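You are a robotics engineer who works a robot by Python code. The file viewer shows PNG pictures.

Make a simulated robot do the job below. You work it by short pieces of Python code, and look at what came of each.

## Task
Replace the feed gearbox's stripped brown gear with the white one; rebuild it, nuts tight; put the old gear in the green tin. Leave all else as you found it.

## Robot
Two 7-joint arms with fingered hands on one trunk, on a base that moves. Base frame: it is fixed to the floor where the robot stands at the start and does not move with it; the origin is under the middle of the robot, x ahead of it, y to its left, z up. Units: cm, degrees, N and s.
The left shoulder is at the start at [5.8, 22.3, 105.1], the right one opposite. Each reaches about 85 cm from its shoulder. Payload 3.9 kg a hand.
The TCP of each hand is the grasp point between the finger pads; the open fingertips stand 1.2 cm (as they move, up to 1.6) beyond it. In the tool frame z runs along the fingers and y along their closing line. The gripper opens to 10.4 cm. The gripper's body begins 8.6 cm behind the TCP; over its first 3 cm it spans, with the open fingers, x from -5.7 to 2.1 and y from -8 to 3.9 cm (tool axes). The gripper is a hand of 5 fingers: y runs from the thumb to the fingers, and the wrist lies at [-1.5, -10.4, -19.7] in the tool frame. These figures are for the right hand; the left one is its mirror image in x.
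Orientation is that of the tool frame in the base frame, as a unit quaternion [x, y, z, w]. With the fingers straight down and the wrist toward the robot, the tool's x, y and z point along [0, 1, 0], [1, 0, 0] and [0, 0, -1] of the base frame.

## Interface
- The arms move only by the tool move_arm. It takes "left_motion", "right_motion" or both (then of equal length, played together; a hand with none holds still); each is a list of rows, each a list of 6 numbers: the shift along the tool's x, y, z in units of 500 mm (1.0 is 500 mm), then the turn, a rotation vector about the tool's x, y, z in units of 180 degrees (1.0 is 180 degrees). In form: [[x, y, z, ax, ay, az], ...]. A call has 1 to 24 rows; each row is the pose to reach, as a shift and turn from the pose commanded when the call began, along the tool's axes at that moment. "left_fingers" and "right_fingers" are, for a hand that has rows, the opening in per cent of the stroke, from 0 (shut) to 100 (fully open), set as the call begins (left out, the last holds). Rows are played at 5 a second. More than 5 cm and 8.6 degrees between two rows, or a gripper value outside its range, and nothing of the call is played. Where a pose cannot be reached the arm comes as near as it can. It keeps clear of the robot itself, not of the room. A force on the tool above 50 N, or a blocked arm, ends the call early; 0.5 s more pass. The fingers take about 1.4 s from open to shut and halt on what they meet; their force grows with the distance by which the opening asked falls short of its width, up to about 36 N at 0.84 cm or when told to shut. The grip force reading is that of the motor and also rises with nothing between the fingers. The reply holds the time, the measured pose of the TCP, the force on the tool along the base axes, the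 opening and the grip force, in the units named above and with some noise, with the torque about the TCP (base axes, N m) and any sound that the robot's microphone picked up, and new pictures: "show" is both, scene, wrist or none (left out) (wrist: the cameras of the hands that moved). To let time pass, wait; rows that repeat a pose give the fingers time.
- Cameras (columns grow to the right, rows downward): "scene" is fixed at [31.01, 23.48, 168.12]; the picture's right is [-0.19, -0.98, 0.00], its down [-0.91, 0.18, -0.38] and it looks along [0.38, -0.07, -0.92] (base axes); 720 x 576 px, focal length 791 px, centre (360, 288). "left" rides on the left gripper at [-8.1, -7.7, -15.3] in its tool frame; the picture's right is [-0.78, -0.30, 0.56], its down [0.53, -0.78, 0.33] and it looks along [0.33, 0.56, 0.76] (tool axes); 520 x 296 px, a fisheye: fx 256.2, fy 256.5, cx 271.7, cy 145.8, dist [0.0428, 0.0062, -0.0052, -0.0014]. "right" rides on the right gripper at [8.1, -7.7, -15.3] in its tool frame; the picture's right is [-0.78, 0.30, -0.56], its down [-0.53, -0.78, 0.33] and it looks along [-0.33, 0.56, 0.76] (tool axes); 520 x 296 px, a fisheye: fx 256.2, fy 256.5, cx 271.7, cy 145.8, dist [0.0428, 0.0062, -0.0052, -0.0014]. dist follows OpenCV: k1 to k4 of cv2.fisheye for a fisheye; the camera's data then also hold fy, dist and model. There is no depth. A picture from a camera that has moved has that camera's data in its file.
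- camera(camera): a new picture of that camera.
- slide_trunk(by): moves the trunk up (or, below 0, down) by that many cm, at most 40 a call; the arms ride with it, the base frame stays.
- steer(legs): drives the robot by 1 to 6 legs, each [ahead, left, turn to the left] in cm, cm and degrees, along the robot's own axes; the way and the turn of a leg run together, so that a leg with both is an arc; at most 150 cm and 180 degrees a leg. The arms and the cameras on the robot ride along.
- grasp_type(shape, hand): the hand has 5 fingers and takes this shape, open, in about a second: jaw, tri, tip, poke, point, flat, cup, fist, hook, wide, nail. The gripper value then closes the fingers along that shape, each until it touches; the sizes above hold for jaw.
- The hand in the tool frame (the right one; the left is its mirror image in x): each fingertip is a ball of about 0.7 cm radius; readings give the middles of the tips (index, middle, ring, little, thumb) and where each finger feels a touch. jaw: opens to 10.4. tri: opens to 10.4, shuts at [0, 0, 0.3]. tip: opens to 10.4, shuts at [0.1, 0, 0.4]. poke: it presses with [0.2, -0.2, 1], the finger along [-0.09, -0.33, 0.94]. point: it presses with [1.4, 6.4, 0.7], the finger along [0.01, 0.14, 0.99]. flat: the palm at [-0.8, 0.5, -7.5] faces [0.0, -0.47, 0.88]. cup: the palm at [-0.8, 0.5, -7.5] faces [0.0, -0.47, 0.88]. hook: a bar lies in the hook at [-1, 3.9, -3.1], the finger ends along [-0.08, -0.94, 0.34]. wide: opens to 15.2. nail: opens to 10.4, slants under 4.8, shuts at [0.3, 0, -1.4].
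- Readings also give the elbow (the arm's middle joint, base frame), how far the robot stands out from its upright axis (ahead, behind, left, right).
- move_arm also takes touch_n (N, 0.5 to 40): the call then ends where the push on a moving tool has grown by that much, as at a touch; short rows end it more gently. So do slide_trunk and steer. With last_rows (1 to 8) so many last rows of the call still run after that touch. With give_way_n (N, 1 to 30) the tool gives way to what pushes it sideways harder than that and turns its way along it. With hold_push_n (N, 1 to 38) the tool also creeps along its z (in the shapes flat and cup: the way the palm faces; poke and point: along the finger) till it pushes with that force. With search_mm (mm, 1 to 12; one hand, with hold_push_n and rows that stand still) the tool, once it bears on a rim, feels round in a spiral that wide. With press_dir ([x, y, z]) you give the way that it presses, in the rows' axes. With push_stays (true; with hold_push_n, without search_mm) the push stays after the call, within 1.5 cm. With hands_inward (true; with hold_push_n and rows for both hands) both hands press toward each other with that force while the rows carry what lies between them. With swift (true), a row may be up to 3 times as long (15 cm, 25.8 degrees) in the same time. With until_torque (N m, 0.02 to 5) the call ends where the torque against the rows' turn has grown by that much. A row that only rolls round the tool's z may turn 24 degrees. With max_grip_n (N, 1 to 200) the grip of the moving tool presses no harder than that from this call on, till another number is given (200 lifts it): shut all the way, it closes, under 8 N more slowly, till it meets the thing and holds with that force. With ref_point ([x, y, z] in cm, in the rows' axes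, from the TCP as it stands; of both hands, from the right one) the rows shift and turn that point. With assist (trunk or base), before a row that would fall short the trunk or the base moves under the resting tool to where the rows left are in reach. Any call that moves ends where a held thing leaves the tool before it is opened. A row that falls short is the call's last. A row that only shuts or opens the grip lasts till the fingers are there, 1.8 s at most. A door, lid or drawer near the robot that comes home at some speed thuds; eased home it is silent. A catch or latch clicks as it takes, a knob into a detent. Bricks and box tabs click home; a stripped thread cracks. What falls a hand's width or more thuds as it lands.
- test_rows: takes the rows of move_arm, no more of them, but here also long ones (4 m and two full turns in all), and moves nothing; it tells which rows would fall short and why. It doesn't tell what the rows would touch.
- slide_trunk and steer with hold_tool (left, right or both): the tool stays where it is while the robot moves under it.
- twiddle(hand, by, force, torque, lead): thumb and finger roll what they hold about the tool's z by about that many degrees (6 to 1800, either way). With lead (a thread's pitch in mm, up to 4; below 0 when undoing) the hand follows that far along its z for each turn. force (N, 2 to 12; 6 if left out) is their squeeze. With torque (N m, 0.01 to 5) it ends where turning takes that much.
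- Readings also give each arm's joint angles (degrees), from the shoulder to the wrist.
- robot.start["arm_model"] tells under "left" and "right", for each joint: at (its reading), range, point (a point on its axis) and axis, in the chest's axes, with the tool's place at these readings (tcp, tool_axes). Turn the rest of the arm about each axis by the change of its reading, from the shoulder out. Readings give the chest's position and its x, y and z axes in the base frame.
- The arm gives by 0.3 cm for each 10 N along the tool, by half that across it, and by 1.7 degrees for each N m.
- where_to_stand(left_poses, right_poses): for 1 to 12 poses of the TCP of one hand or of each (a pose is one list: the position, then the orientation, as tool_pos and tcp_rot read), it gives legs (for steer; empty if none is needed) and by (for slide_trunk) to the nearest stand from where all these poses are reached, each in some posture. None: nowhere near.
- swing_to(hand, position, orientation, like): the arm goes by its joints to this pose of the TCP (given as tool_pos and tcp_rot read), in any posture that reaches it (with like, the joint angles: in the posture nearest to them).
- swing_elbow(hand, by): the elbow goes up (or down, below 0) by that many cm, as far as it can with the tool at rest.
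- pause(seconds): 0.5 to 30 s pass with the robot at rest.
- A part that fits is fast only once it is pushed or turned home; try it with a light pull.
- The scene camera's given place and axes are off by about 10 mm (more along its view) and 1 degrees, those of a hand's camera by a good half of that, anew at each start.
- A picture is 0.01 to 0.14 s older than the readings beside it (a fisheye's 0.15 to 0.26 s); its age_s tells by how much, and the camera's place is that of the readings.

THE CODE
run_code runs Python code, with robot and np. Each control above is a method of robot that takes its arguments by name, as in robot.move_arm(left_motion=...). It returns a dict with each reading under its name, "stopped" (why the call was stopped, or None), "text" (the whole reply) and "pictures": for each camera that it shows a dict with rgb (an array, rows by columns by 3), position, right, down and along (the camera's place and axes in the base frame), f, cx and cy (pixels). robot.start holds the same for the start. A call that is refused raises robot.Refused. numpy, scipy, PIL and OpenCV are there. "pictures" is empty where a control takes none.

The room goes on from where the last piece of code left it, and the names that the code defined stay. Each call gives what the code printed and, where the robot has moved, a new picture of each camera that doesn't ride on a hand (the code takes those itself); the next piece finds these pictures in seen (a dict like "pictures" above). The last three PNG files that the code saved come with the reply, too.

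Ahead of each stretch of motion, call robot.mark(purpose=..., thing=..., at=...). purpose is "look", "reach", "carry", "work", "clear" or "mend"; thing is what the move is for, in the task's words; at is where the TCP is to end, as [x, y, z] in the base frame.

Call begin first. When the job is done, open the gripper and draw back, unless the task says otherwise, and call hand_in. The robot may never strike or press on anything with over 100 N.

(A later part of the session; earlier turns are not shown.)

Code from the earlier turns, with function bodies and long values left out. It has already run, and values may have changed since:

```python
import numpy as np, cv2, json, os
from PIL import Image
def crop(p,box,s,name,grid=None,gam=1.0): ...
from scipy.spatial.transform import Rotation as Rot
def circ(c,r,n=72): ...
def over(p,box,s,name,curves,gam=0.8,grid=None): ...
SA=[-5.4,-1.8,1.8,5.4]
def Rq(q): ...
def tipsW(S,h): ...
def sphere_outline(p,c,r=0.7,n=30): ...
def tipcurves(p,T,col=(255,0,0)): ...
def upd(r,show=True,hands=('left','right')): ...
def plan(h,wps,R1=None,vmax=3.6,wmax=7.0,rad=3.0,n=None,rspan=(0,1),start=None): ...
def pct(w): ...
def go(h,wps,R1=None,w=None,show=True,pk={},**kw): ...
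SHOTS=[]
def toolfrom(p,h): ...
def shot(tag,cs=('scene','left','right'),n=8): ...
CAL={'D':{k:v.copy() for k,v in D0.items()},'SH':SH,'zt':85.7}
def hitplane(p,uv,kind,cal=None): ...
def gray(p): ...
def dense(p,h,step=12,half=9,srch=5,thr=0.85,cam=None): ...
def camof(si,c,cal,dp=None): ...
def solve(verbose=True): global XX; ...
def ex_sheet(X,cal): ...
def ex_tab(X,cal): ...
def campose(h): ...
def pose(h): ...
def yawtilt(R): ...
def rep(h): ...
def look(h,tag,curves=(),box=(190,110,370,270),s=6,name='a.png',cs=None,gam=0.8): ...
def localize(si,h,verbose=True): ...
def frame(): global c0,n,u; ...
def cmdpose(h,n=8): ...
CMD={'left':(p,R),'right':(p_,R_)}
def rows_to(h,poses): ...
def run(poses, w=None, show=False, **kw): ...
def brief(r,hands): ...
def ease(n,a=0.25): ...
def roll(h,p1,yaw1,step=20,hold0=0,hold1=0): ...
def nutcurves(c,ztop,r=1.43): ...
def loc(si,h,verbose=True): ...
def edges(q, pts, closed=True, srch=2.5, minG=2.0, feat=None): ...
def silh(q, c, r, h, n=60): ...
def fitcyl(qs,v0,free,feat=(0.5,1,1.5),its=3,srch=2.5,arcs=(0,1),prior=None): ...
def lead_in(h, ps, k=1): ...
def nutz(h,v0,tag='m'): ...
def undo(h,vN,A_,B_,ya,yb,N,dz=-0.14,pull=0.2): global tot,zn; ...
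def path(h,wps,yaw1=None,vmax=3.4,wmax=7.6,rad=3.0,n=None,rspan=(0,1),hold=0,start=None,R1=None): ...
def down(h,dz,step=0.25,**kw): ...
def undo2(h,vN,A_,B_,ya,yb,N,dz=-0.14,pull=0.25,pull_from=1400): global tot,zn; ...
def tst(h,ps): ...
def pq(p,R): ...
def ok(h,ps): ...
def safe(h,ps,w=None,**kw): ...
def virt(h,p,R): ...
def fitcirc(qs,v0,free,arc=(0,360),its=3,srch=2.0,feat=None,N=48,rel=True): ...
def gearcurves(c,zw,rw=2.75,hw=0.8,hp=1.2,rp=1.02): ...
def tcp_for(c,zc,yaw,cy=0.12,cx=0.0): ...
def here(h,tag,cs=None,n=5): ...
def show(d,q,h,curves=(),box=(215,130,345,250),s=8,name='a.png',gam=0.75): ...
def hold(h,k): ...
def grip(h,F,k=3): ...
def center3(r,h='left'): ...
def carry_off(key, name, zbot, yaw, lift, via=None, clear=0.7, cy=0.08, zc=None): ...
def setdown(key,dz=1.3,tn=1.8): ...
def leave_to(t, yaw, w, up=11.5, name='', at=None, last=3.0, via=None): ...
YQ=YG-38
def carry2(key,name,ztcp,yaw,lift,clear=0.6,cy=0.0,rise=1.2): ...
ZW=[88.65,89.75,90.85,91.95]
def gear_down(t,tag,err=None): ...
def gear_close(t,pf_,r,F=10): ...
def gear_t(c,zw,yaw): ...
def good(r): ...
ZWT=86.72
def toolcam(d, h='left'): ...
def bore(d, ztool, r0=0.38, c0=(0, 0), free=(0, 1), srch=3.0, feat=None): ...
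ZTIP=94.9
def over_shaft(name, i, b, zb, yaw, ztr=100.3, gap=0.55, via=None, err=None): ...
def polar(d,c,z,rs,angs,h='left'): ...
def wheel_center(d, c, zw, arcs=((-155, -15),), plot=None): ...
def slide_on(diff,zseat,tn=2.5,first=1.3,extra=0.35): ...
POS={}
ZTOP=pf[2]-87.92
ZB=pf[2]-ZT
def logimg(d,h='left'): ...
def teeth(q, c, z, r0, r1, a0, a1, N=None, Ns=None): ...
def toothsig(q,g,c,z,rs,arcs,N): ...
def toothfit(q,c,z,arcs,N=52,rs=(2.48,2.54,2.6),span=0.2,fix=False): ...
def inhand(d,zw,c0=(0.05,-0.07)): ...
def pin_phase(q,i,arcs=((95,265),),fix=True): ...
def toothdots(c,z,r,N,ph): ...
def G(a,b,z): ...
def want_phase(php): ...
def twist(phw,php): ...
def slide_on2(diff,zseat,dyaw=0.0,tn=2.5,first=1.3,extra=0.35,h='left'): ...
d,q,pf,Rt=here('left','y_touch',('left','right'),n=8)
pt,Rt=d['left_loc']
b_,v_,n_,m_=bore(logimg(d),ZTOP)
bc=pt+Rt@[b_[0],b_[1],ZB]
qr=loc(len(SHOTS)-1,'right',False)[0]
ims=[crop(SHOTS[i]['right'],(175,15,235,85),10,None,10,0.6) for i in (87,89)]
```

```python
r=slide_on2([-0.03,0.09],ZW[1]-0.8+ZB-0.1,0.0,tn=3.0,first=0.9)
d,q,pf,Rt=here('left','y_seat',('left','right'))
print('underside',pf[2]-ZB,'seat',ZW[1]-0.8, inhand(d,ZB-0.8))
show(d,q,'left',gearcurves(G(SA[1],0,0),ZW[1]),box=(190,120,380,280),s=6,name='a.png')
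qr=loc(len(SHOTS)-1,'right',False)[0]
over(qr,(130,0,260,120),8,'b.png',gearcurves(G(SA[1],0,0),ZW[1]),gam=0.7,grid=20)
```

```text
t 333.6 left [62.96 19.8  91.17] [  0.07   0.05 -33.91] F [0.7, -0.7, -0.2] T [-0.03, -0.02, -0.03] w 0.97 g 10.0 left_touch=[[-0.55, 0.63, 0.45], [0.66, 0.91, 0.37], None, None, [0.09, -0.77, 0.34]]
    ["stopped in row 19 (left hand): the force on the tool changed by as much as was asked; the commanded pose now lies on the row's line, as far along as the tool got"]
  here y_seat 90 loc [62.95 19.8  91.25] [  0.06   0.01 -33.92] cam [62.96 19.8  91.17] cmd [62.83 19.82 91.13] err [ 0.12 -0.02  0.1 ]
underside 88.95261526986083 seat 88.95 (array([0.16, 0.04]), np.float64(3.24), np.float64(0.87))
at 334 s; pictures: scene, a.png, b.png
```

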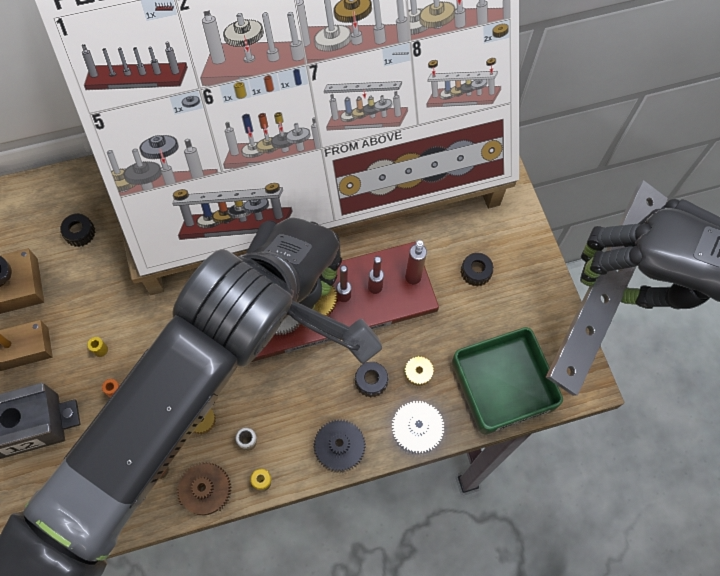

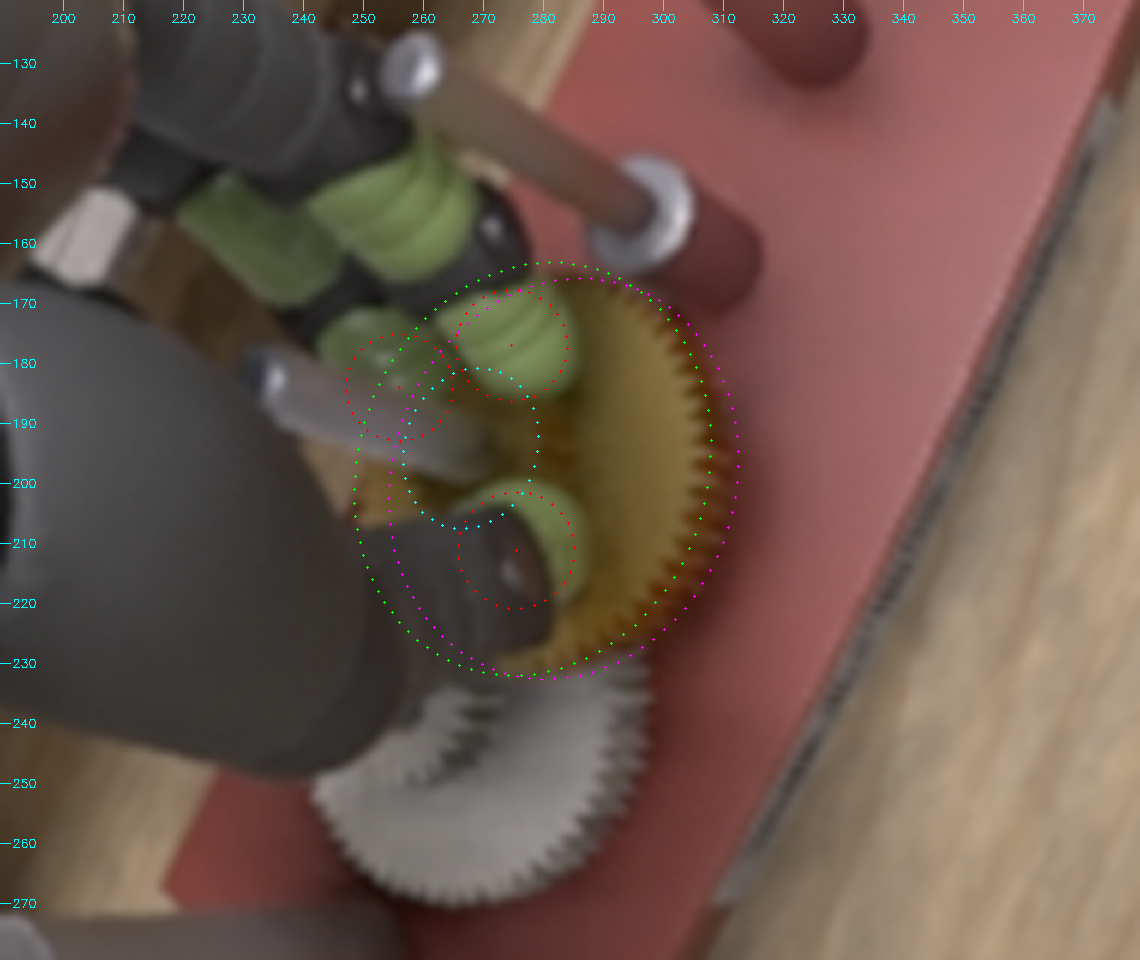

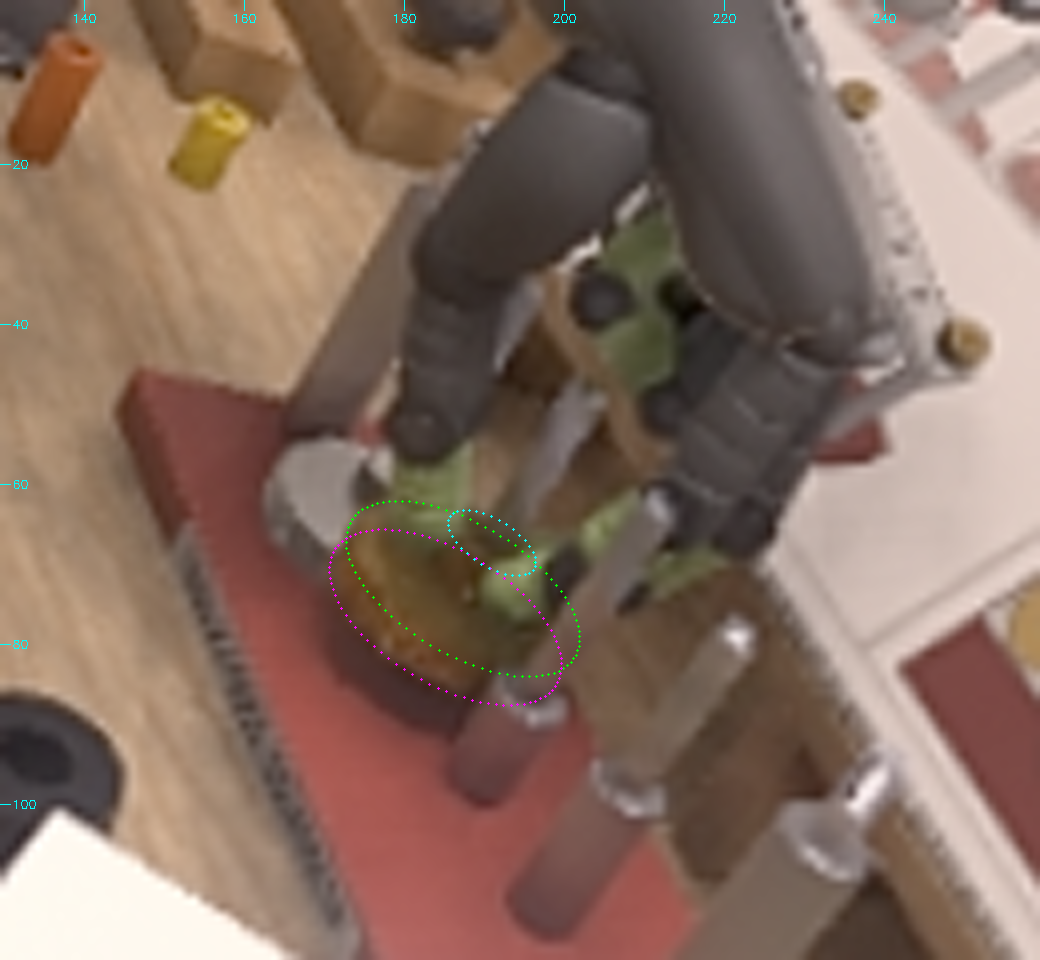

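```python
print(POS, YQ)
qs=camof(len(SHOTS)-1,'scene',CAL) if 'scene' in SHOTS[-1] else None
t=gear_t(POS['g3'],ZWT,YQ)
r=leave_to(t,YQ,3.1,up=8.5,name='black gear')
d,q,pf,Rt=here('left','g3_pre',('left','right','scene'))
qs=camof(len(SHOTS)-1,'scene',CAL)
c_,ph_,co=toothfit(q,POS['g3'],ZWT,[(-210,-60)],span=0.2); print('g3 tooth centre',c_,ph_,co)
print('bore',fitcirc([q],[*POS['g3'],ZWT+1.2,0.38],[0,1],srch=2.5))
print('yellow pinion phase scene',pin_phase(qs,1),pin_phase(qs,1,fix=False))
show(d,q,'left',gearcurves(POS['g3'],ZWT)+[circ([*POS['g3'],ZWT+1.2],0.38,20)],box=(220,130,370,270),s=7,name='a.png',gam=0.55)
over(qs,(240,250,400,360),7,'b.png',[toothdots(G(SA[1],0,0),ZW[1]+1.2,1.05,20,pin_phase(qs,1)[1])]+gearcurves(G(SA[1],0,0),ZW[1])[:1],gam=0.7)
```

```text
{'g2': array([54.14, 22.78, 87.92]), 'g3': array([47.48, 20.24, 87.92]), 'g4': array([47.55, 11.85, 87.92]), 'g1': array([46.16, 34.52, 87.92]), 'sp1': array([52.38, 43.03, 90.28]), 'sp2': array([58.03, 41.94, 89.18]), 'sp3': array([63.37, 43.25, 88.08])} -34.66450344172369
t 337.8 left [47.55 20.29 91.16] [  0.14   0.2  -34.8 ] F [0.3, -0.2, 0.2] T [-0.02, -0.02, 0.03] w 3.01 g 0.1
  here g3_pre 91 loc [47.52 20.21 91.3 ] [  0.23   0.12 -34.87] cam [47.55 20.29 91.16] cmd [47.5  20.23 91.19] err [0.03 0.01 0.07]
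g3 tooth centre [47.47 20.34] 6.7739718579550665 0.7297217904848015
bore (array([47.66, 22.29, 87.92, 87.92,  0.38]), 5, np.float64(0.15))
yellow pinion phase scene (array([63.05, 19.88]), np.float64(15.54467453703889), np.float64(0.776731144585208)) (array([63. , 19.9]), np.float64(16.594991249663686), np.float64(1.0246942046643361))
Traceback (most recent call last):
  File "code89", line 10, in <module>
    show(d,q,'left',gearcurves(POS['g3'],ZWT)+[circ([*POS['g3'],ZWT+1.2],0.38,20)],box=(220,130,370,270),s=7,name='a.png',gam=0.55)
                                               ~~~~^^^^^^^^^^^^^^^^^^^^^^^^^^^^^^
  File "code6", line 3, in circ
    a=np.linspace(0,2*np.pi,n); return np.array(c)+r*np.stack([np.cos(a),np.sin(a),0*a],-1)
                                       ~~~~~~~~~~~^~~~~~~~~~~~~~~~~~~~~~~~~~~~~~~~~~~~~~~~~
ValueError: operands could not be broadcast together with shapes (4,) (20,3)
at 338 s; pictures: scene
```

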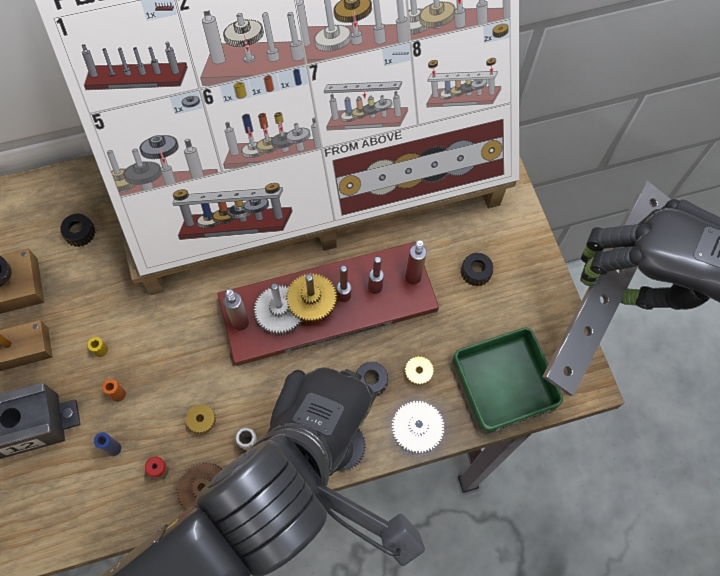

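```python
for i in (87,89,90,91):
    s_=SHOTS[i]; print(i,s_['right_pose'][0],yawtilt(s_['right_pose'][1]))
print({k:v for k,v in r.items() if 'right' in k})
ims=[crop(SHOTS[i]['right'],(60,60,400,296),2,None,20,0.8) for i in (90,91)]
Image.fromarray(np.hstack(ims)).save('c.png')
show(d,q,'left',gearcurves(POS['g3'],ZWT)+[circ(POS['g3'],0.38,20)],box=(220,130,370,270),s=7,name='a.png',gam=0.55)
over(qs,(240,250,400,360),7,'b.png',[toothdots(G(SA[1],0,0),ZW[1]+1.2,1.05,20,pin_phase(qs,1)[1])]+gearcurves(G(SA[1],0,0),ZW[1])[:1],gam=0.7)
```

```text
87 [54.42 -7.7  99.64] [  9.28 -20.48  47.53]
89 [54.43 -7.68 99.61] [  9.3  -20.45  47.55]
90 [54.41 -7.69 99.62] [  9.29 -20.46  47.55]
91 [54.4  -7.66 99.65] [  9.26 -20.49  47.56]
{'right_tool_pos': [54.38, -7.59, 99.44], 'right_tcp_rot': [0.35, 0.917, 0.177, 0.067], 'right_force': [-1.0, 0.3, -2.2], 'right_ft_torque': [0.02, 0.01, 0.0], 'right_gripper_width': 2.54, 'right_grasp_force': 18.0, 'right_shape': 'tri', 'right_fingertips': [[0.7, 1.88, 0.42], [-0.85, 1.91, 0.32], [-2.5, -0.5, -6.49], [-3.74, -0.52, -6.96], [-0.06, -2.2, 0.34]], 'right_touch': [[0.75, 1.56, 0.41], [-0.8, 1.47, 0.3], None, None, [0.01, -1.7, 0.3]], 'right_joint angles': [105.8, 58.5, -82.0, 118.0, -95.9, 43.2, -162.0], 'right_elbow': [27.64, -46.17, 108.51]}
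at 338 s; pictures: c.png, a.png, b.png
```

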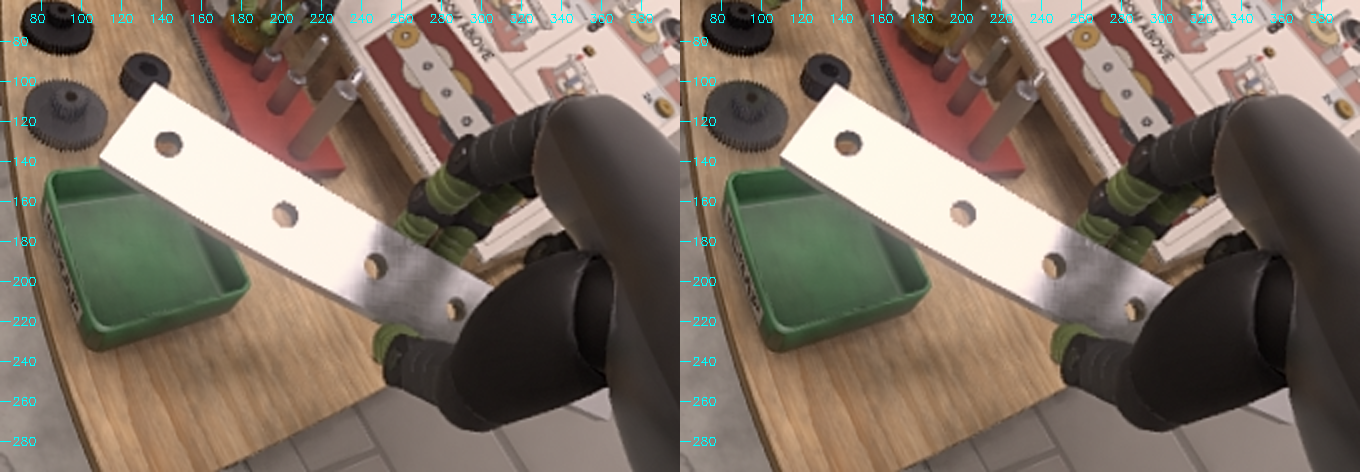

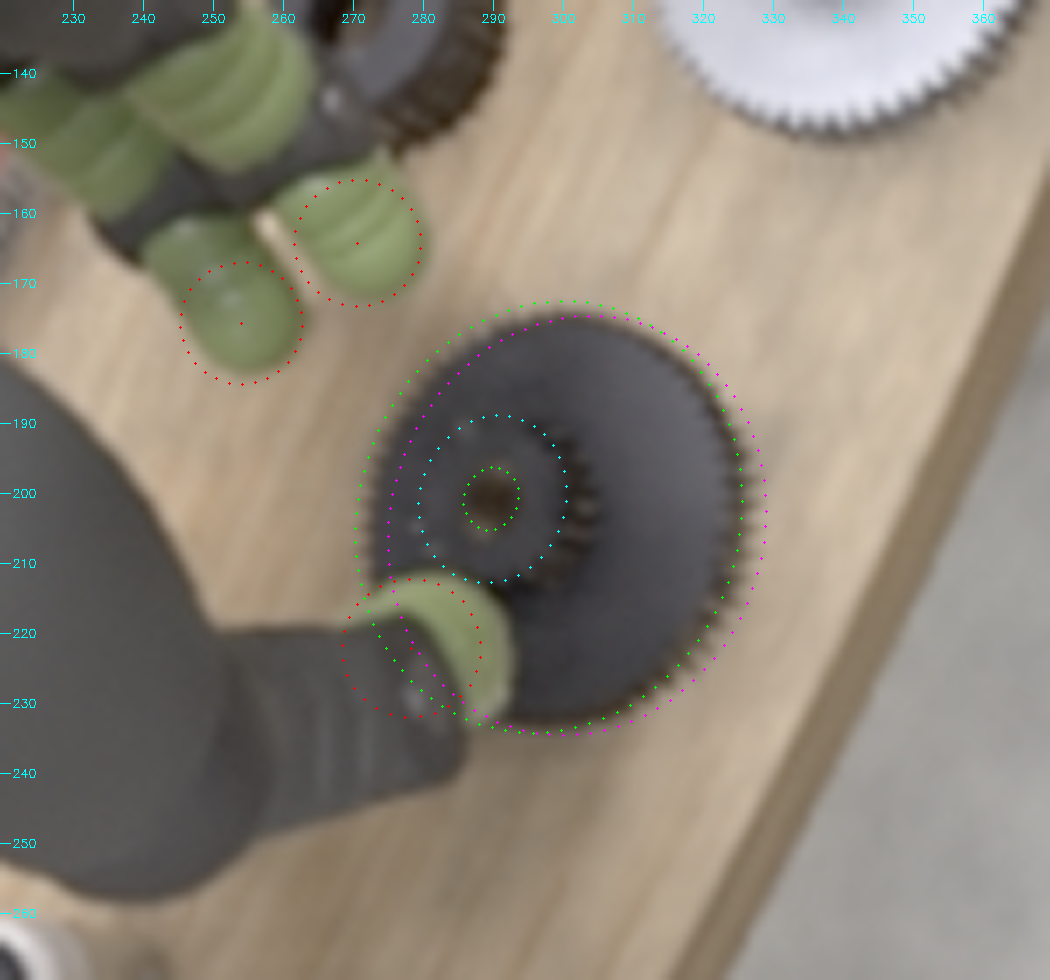

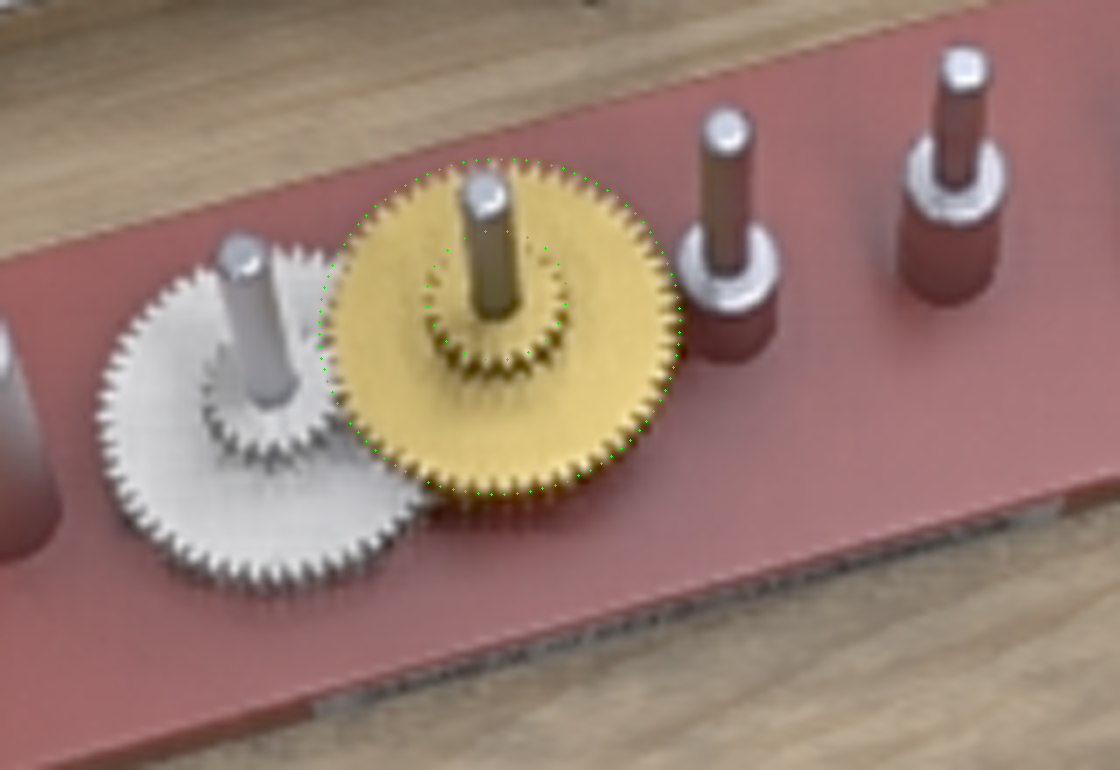

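```python
idx=[i for i,s_ in enumerate(SHOTS) if 'scene' in s_][-9:]
print([(i,SHOTS[i]['tag']) for i in idx])
ims=[crop(SHOTS[i]['scene'],(535,170,680,405),2,None,20,0.9) for i in idx[-6:]]
Image.fromarray(np.hstack(ims)).save('a.png')
idr=[i for i,s_ in enumerate(SHOTS) if 'right' in s_][-12:]
print([(i,SHOTS[i]['tag']) for i in idr])
ims=[crop(SHOTS[i]['right'],(100,90,310,240),3,None,20,1.3) for i in (idr[0],idr[-3],idr[-2],idr[-1])]
Image.fromarray(np.vstack([np.hstack(ims[:2]),np.hstack(ims[2:])])).save('b.png')
for i in idr: print(i,SHOTS[i]['st']['right_touch'],SHOTS[i]['st']['right_fingertips'][0],SHOTS[i]['st']['right_fingertips'][1],SHOTS[i]['st']['right_fingertips'][4])
```

```text
[(65, 'aboveG3'), (68, 'g3over'), (73, 'g2over'), (77, 'g1over'), (81, 'wover'), (85, 'phase1'), (86, 'g2hover'), (87, 'y_over2'), (91, 'g3_pre')]
[(65, 'aboveG3'), (71, 'g2side'), (75, 'g1down'), (77, 'g1over'), (81, 'wover'), (82, 'won'), (86, 'g2hover'), (87, 'y_over2'), (88, 'y_seat'), (89, 'y_touch'), (90, 'y_seat'), (91, 'g3_pre')]
65 [[0.89, 1.53, 0.42], [-0.78, 1.52, 0.3], None, None, [0.03, -1.63, 0.35]] [0.85, 1.93, 0.37] [-0.92, 1.82, 0.29] [0.01, -2.24, 0.32]
71 [[0.95, 1.49, 0.41], [-0.77, 1.45, 0.28], None, None, [0.1, -1.68, 0.32]] [0.85, 1.93, 0.37] [-0.8, 2.04, 0.32] [0.01, -2.24, 0.32]
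75 [[0.83, 1.48, 0.34], [-0.89, 1.52, 0.25], None, None, [-0.05, -1.69, 0.15]] [0.77, 1.96, 0.39] [-0.89, 1.92, 0.28] [0.02, -2.04, 0.21]
77 [[1.05, 1.51, 0.41], [-0.88, 1.5, 0.26], None, None, [0.09, -1.65, 0.35]] [1.02, 1.98, 0.43] [-0.8, 2.06, 0.26] [0.01, -2.15, 0.3]
81 [[0.88, 1.53, 0.43], [-0.9, 1.44, 0.23], None, None, [0.2, -1.75, 0.36]] [0.85, 1.87, 0.36] [-0.97, 1.98, 0.48] [-0.06, -2.2, 0.34]
82 [[0.94, 1.48, 0.42], [-0.93, 1.45, 0.33], None, None, [0.09, -1.7, 0.31]] [0.85, 1.87, 0.36] [-0.97, 1.98, 0.48] [-0.06, -2.2, 0.34]
86 [[0.82, 1.5, 0.44], [-0.87, 1.46, 0.38], None, None, [-0.04, -1.75, 0.26]] [0.7, 1.88, 0.42] [-0.97, 1.98, 0.48] [-0.06, -2.2, 0.34]
87 [[0.82, 1.5, 0.44], [-0.87, 1.46, 0.38], None, None, [-0.04, -1.75, 0.26]] [0.7, 1.88, 0.42] [-0.97, 1.98, 0.48] [-0.06, -2.2, 0.34]
88 [[0.81, 1.52, 0.35], [-0.91, 1.52, 0.45], None, None, [0.06, -1.73, 0.32]] [0.7, 1.88, 0.42] [-0.97, 1.98, 0.48] [-0.06, -2.2, 0.34]
89 [[0.81, 1.52, 0.35], [-0.91, 1.52, 0.45], None, None, [0.06, -1.73, 0.32]] [0.7, 1.88, 0.42] [-0.97, 1.98, 0.48] [-0.06, -2.2, 0.34]
90 [[0.8, 1.53, 0.47], [-0.93, 1.55, 0.33], None, None, [0.01, -1.8, 0.27]] [0.7, 1.88, 0.42] [-0.97, 1.98, 0.48] [-0.06, -2.2, 0.34]
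91 [[0.75, 1.56, 0.41], [-0.8, 1.47, 0.3], None, None, [0.01, -1.7, 0.3]] [0.7, 1.88, 0.42] [-0.85, 1.91, 0.32] [-0.06, -2.2, 0.34]
at 338 s; pictures: a.png, b.png
```

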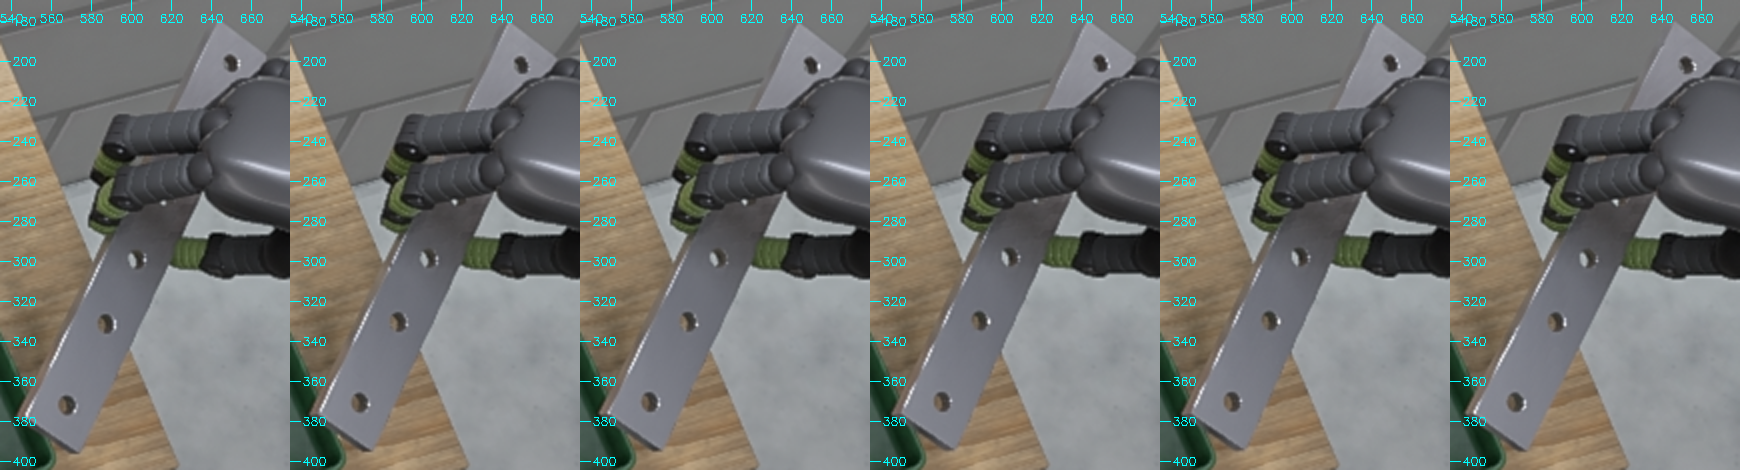

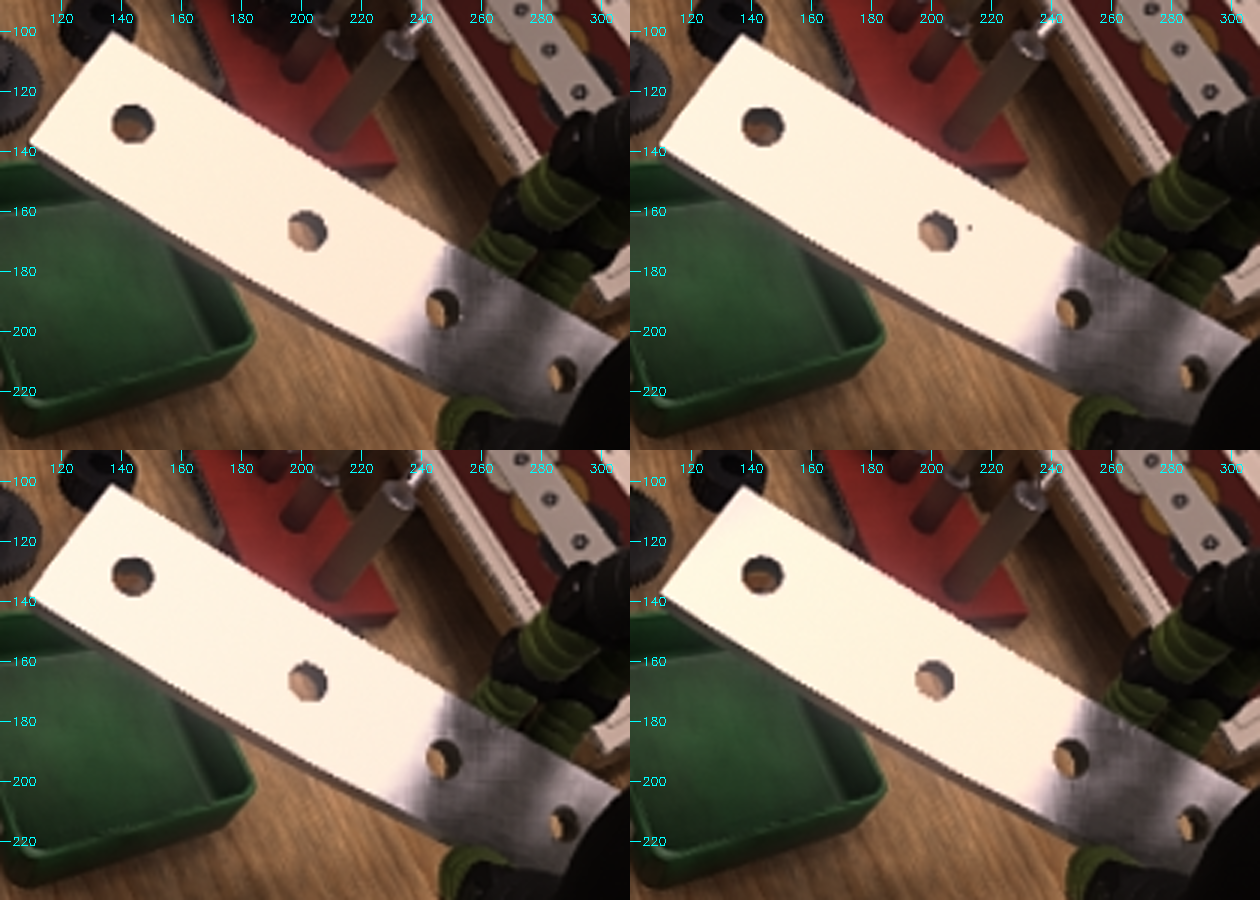

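```python
ph2=pin_phase(qs,1)[1]; ph2=16.0
t=gear_t([47.48,20.27],ZWT,YQ)
r,d,q,pf,Rt=gear_down(t,'g3down2',err=np.array([0.1,0.02,0.1]))
show(d,q,'left',gearcurves(POS['g3'],ZWT)+[circ(POS['g3'],0.38,20)],box=(220,130,350,260),s=7,name='a.png',gam=0.55)
```

```text
t 339.3 left [47.43 20.15 88.18] [  0.13   0.25 -34.76] F [0.4, 0.0, 0.3] T [-0.02, -0.01, 0.0] w 3.06 g 0.1 left_mean force=[0.24, -0.27, 0.35] left_touch=[[-1.11, 2.29, 1.21], None, None, None, None]
  here g3down2 92 loc [47.45 20.28 88.11] [  0.24   0.08 -34.86] cam [47.43 20.15 88.18] cmd [47.4  20.24 88.09] err [0.05 0.01 0.04]
  off [-0.05 -0.01 -0.06]
at 339 s; pictures: scene, a.png
```

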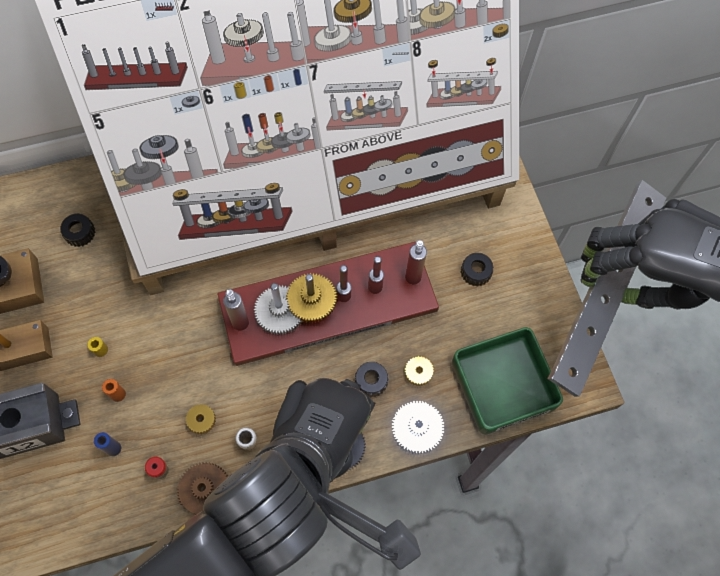

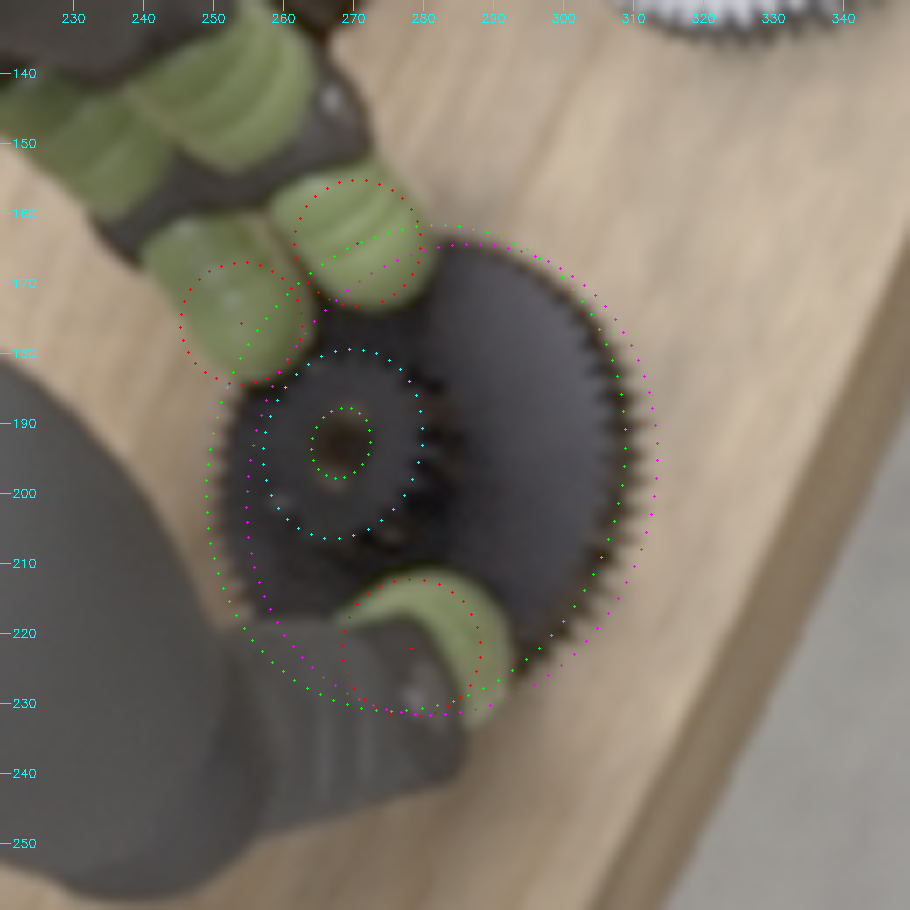

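```python
r=gear_close(t,pf,r)
d,q,pf,Rt=here('left','g3grip')
ZB=pf[2]-(ZWT-0.8); ZTOP=ZB-2.0
print('good',good(r),'ZB',ZB,'inhand',inhand(d,ZB-0.8),'bore',bore(logimg(d),ZTOP)[0], 'table centre in tool',Rt.T@(np.array([47.48,20.27,pf[2]])-pf))
show(d,q,'left',gearcurves(POS['g3'],ZWT)+[circ(POS['g3'],0.38,20)],box=(230,145,330,245),s=9,name='a.png',gam=0.5)
```

```text
shift [0.05 0.01 0.06]
t 339.9 left [47.48 20.31 88.13] [  0.22   0.2  -34.7 ] F [-0.2, -0.3, 0.8] T [-0.02, -0.01, 0.03] w 3.05 g 0.1
t 341.8 left [47.48 20.31 88.16] [  0.22   0.2  -34.68] F [0.1, -0.1, 1.5] T [0.02, -0.02, -0.01] w 1.17 g 6.9 left_mean force=[-0.02, -0.39, 0.77] left_touch=[[-0.62, 0.48, 0.36], [0.69, 0.6, 0.43], None, None, [0.1, -1.12, 0.33]]
  tips [[-0.91, 0.88, 0.37], [0.89, 1.07, 0.37], [-0.13, -1.61, 0.29]] (array([ 0.11, -0.17]), np.float64(1.4624614029557441))
  here g3grip 93 loc [47.52 20.28 88.15] [  0.24   0.15 -34.77] cam [47.48 20.31 88.16] cmd [47.45 20.25 88.15] err [ 0.06  0.04 -0.  ]
good True ZB 2.232022093568659 inhand (array([ 0.11, -0.16]), np.float64(4.68), np.float64(0.67)) bore [-0.11  0.31  0.23] table centre in tool [-0.03 -0.01 -0.  ]
at 342 s; pictures: scene, a.png
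```

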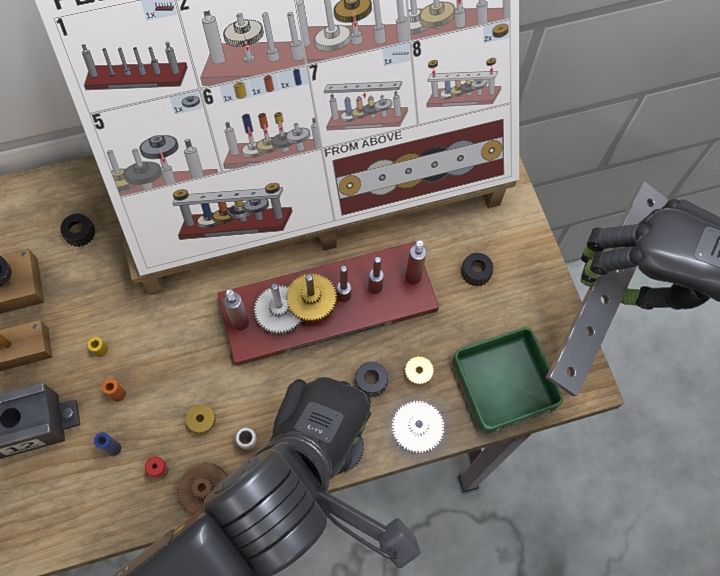

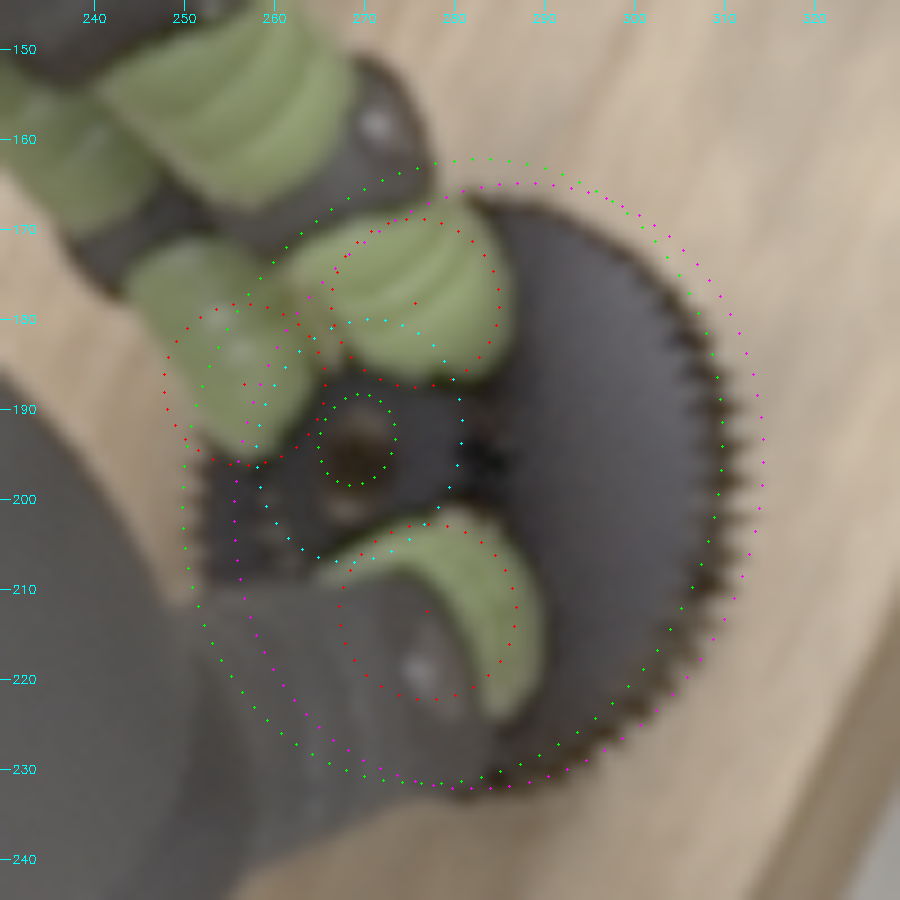

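```python
b3=np.array([0.06,-0.1])
r=over_shaft('black gear',2,b3,ZB,YQ,err=np.array([0.12,-0.05,0.05]))
d,q,pf,Rt=here('left','g3hover',('left','right'),n=8)
ih=inhand(d,ZB-0.8); print('inhand',ih,center3(r),good(r))
b3=ih[0]-[0.05,0.04]
pt=d['left_loc'][0]
bc=pt+Rt@[b3[0],b3[1],ZB]; diff=bc-G(SA[2],0,ZTIP); print('diff',diff)
for i in (0,1,3): print(i,fitcirc([q],[*G(SA[i],0,ZTIP),0.33],[0,1],srch=2.0)[0]-[*G(SA[i],0,ZTIP),0])
over(q,(235,110,335,255),8,'a.png',[circ(G(SA[i],0,ZTIP),0.33,24) for i in range(4)]+[circ(pt+Rt@[*b3,ZTOP],0.38,24)]+[circ(pt+Rt@[*b3,ZB-0.8],2.7,90),(circ(pt+Rt@[*b3,ZB],2.7,90),(255,0,255))],gam=0.5)
qr=loc(len(SHOTS)-1,'right',False)[0]
over(qr,(175,25,245,100),14,'b.png',[circ(G(SA[i],0,ZTIP),0.33,24) for i in range(4)]+[circ(pt+Rt@[*b3,ZB-0.8],2.7,90),(circ(pt+Rt@[*b3,ZB],2.7,90),(255,0,255))],gam=0.6)
```

```text
t 345.6 left [63.39 16.14 97.63] [  0.22   0.31 -34.8 ] F [0.2, 0.2, -1.8] T [0.0, 0.0, 0.01] w 1.13 g 10.4 left_mean force=[-0.04, -0.38, -1.44] left_touch=[[-0.55, 0.4, 0.4], [0.76, 0.64, 0.32], None, None, [0.12, -1.1, 0.32]]
  here g3hover 94 loc [63.39 16.21 97.66] [  0.22   0.25 -34.8 ] cam [63.39 16.14 97.63] cmd [63.19 16.23 97.63] err [ 0.2  -0.04  0.02]
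inhand (array([ 0.17, -0.21]), np.float64(3.33), np.float64(0.75)) (array([ 0.24, -0.22]), np.float64(1.4414884597623827)) True
diff [-0.02  0.18  0.53]
0 [0.04 0.08 0.   0.33]
1 [-0.08  0.04  0.    0.33]
3 [-0.03  0.04  0.    0.33]
at 346 s; pictures: scene, a.png, b.png
```

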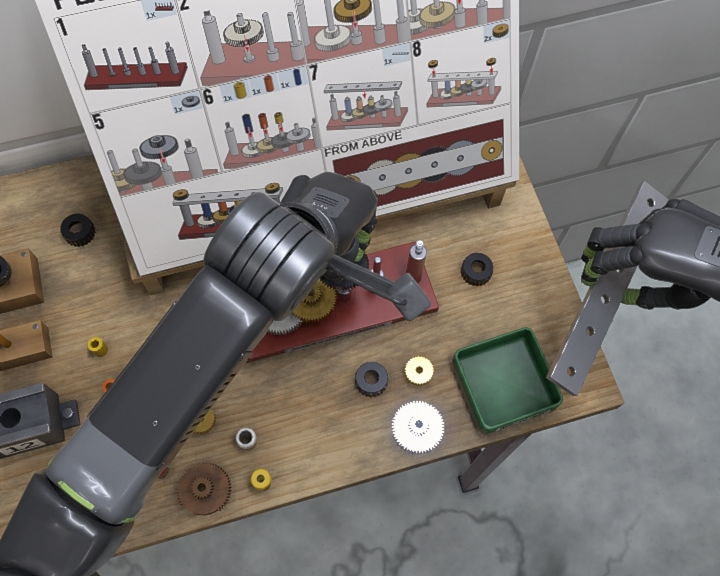

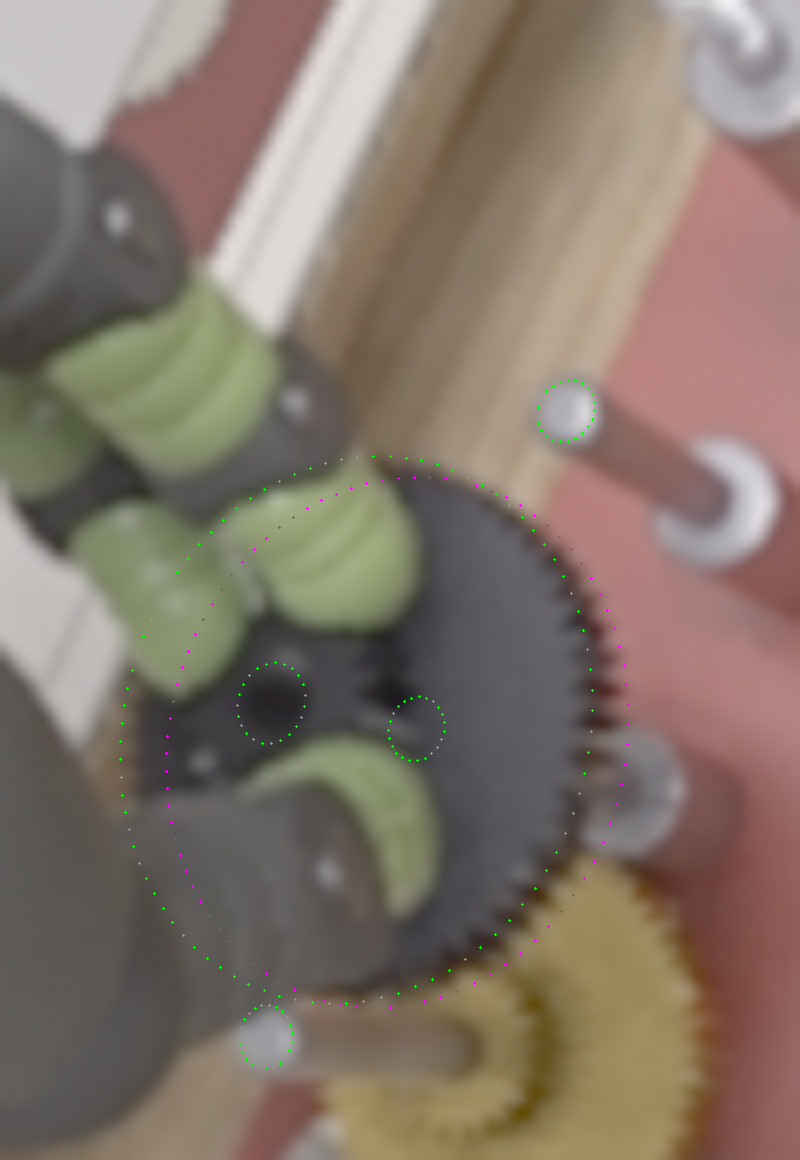

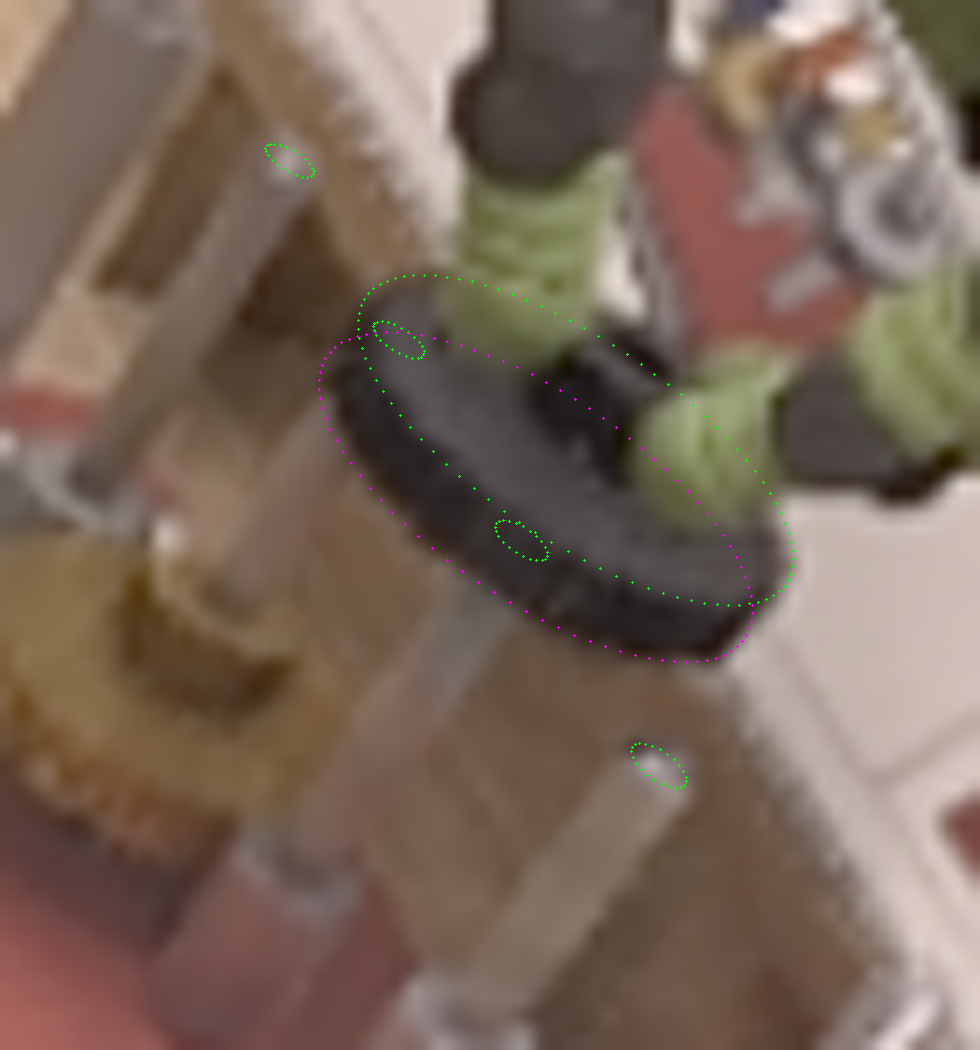

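```python
cw=pt+Rt@[*b3,ZB-0.8]
for arcs in ([(-210,-60)],[(-240,-150)],[(-180,-90)]):
    a_=toothfit(q,cw,cw[2],arcs,span=0.08); b_=toothfit(q,cw,cw[2],arcs,fix=True); print(a_,b_[1:],'twist',twist(a_[1],ph2),twist(b_[1],ph2))
print(want_phase(ph2),pin_phase(q,1),pin_phase(q,1,fix=False))
c_,phw,co=toothfit(q,cw,cw[2],[(-210,-60)],span=0.08)
over(q,(255,160,325,260),11,'a.png',[toothdots(c_,cw[2],2.55,52,phw),toothdots(G(SA[1],0,0),ZW[1]+1.2,1.0,20,ph2)],gam=0.45)
```

```text
(array([63.31, 16.48]), np.float64(3.0078513005419247), np.float64(0.7703204831043138)) (np.float64(3.5985294931174434), np.float64(0.6291560461370327)) twist -1.0817791429285557 -1.6724573355040744
(array([63.31, 16.49]), np.float64(3.3862276350599823), np.float64(0.6267065885936939)) (np.float64(2.6294212815973066), np.float64(0.5628788007382711)) twist -1.4601554774466132 -0.7033491239839376
(array([63.32, 16.4 ]), np.float64(1.838762041841419), np.float64(0.9152793510905396)) (np.float64(3.810467560092012), np.float64(0.9001049782579172)) twist 0.0873101157719498 -1.884395402478643
1.926072157613369 (array([63.05, 19.88]), np.float64(15.879860301058478), np.float64(0.6201940871558295)) (array([62.99, 19.88]), np.float64(15.750971673285505), np.float64(0.8944703904637386))
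at 346 s; pictures: a.png
```

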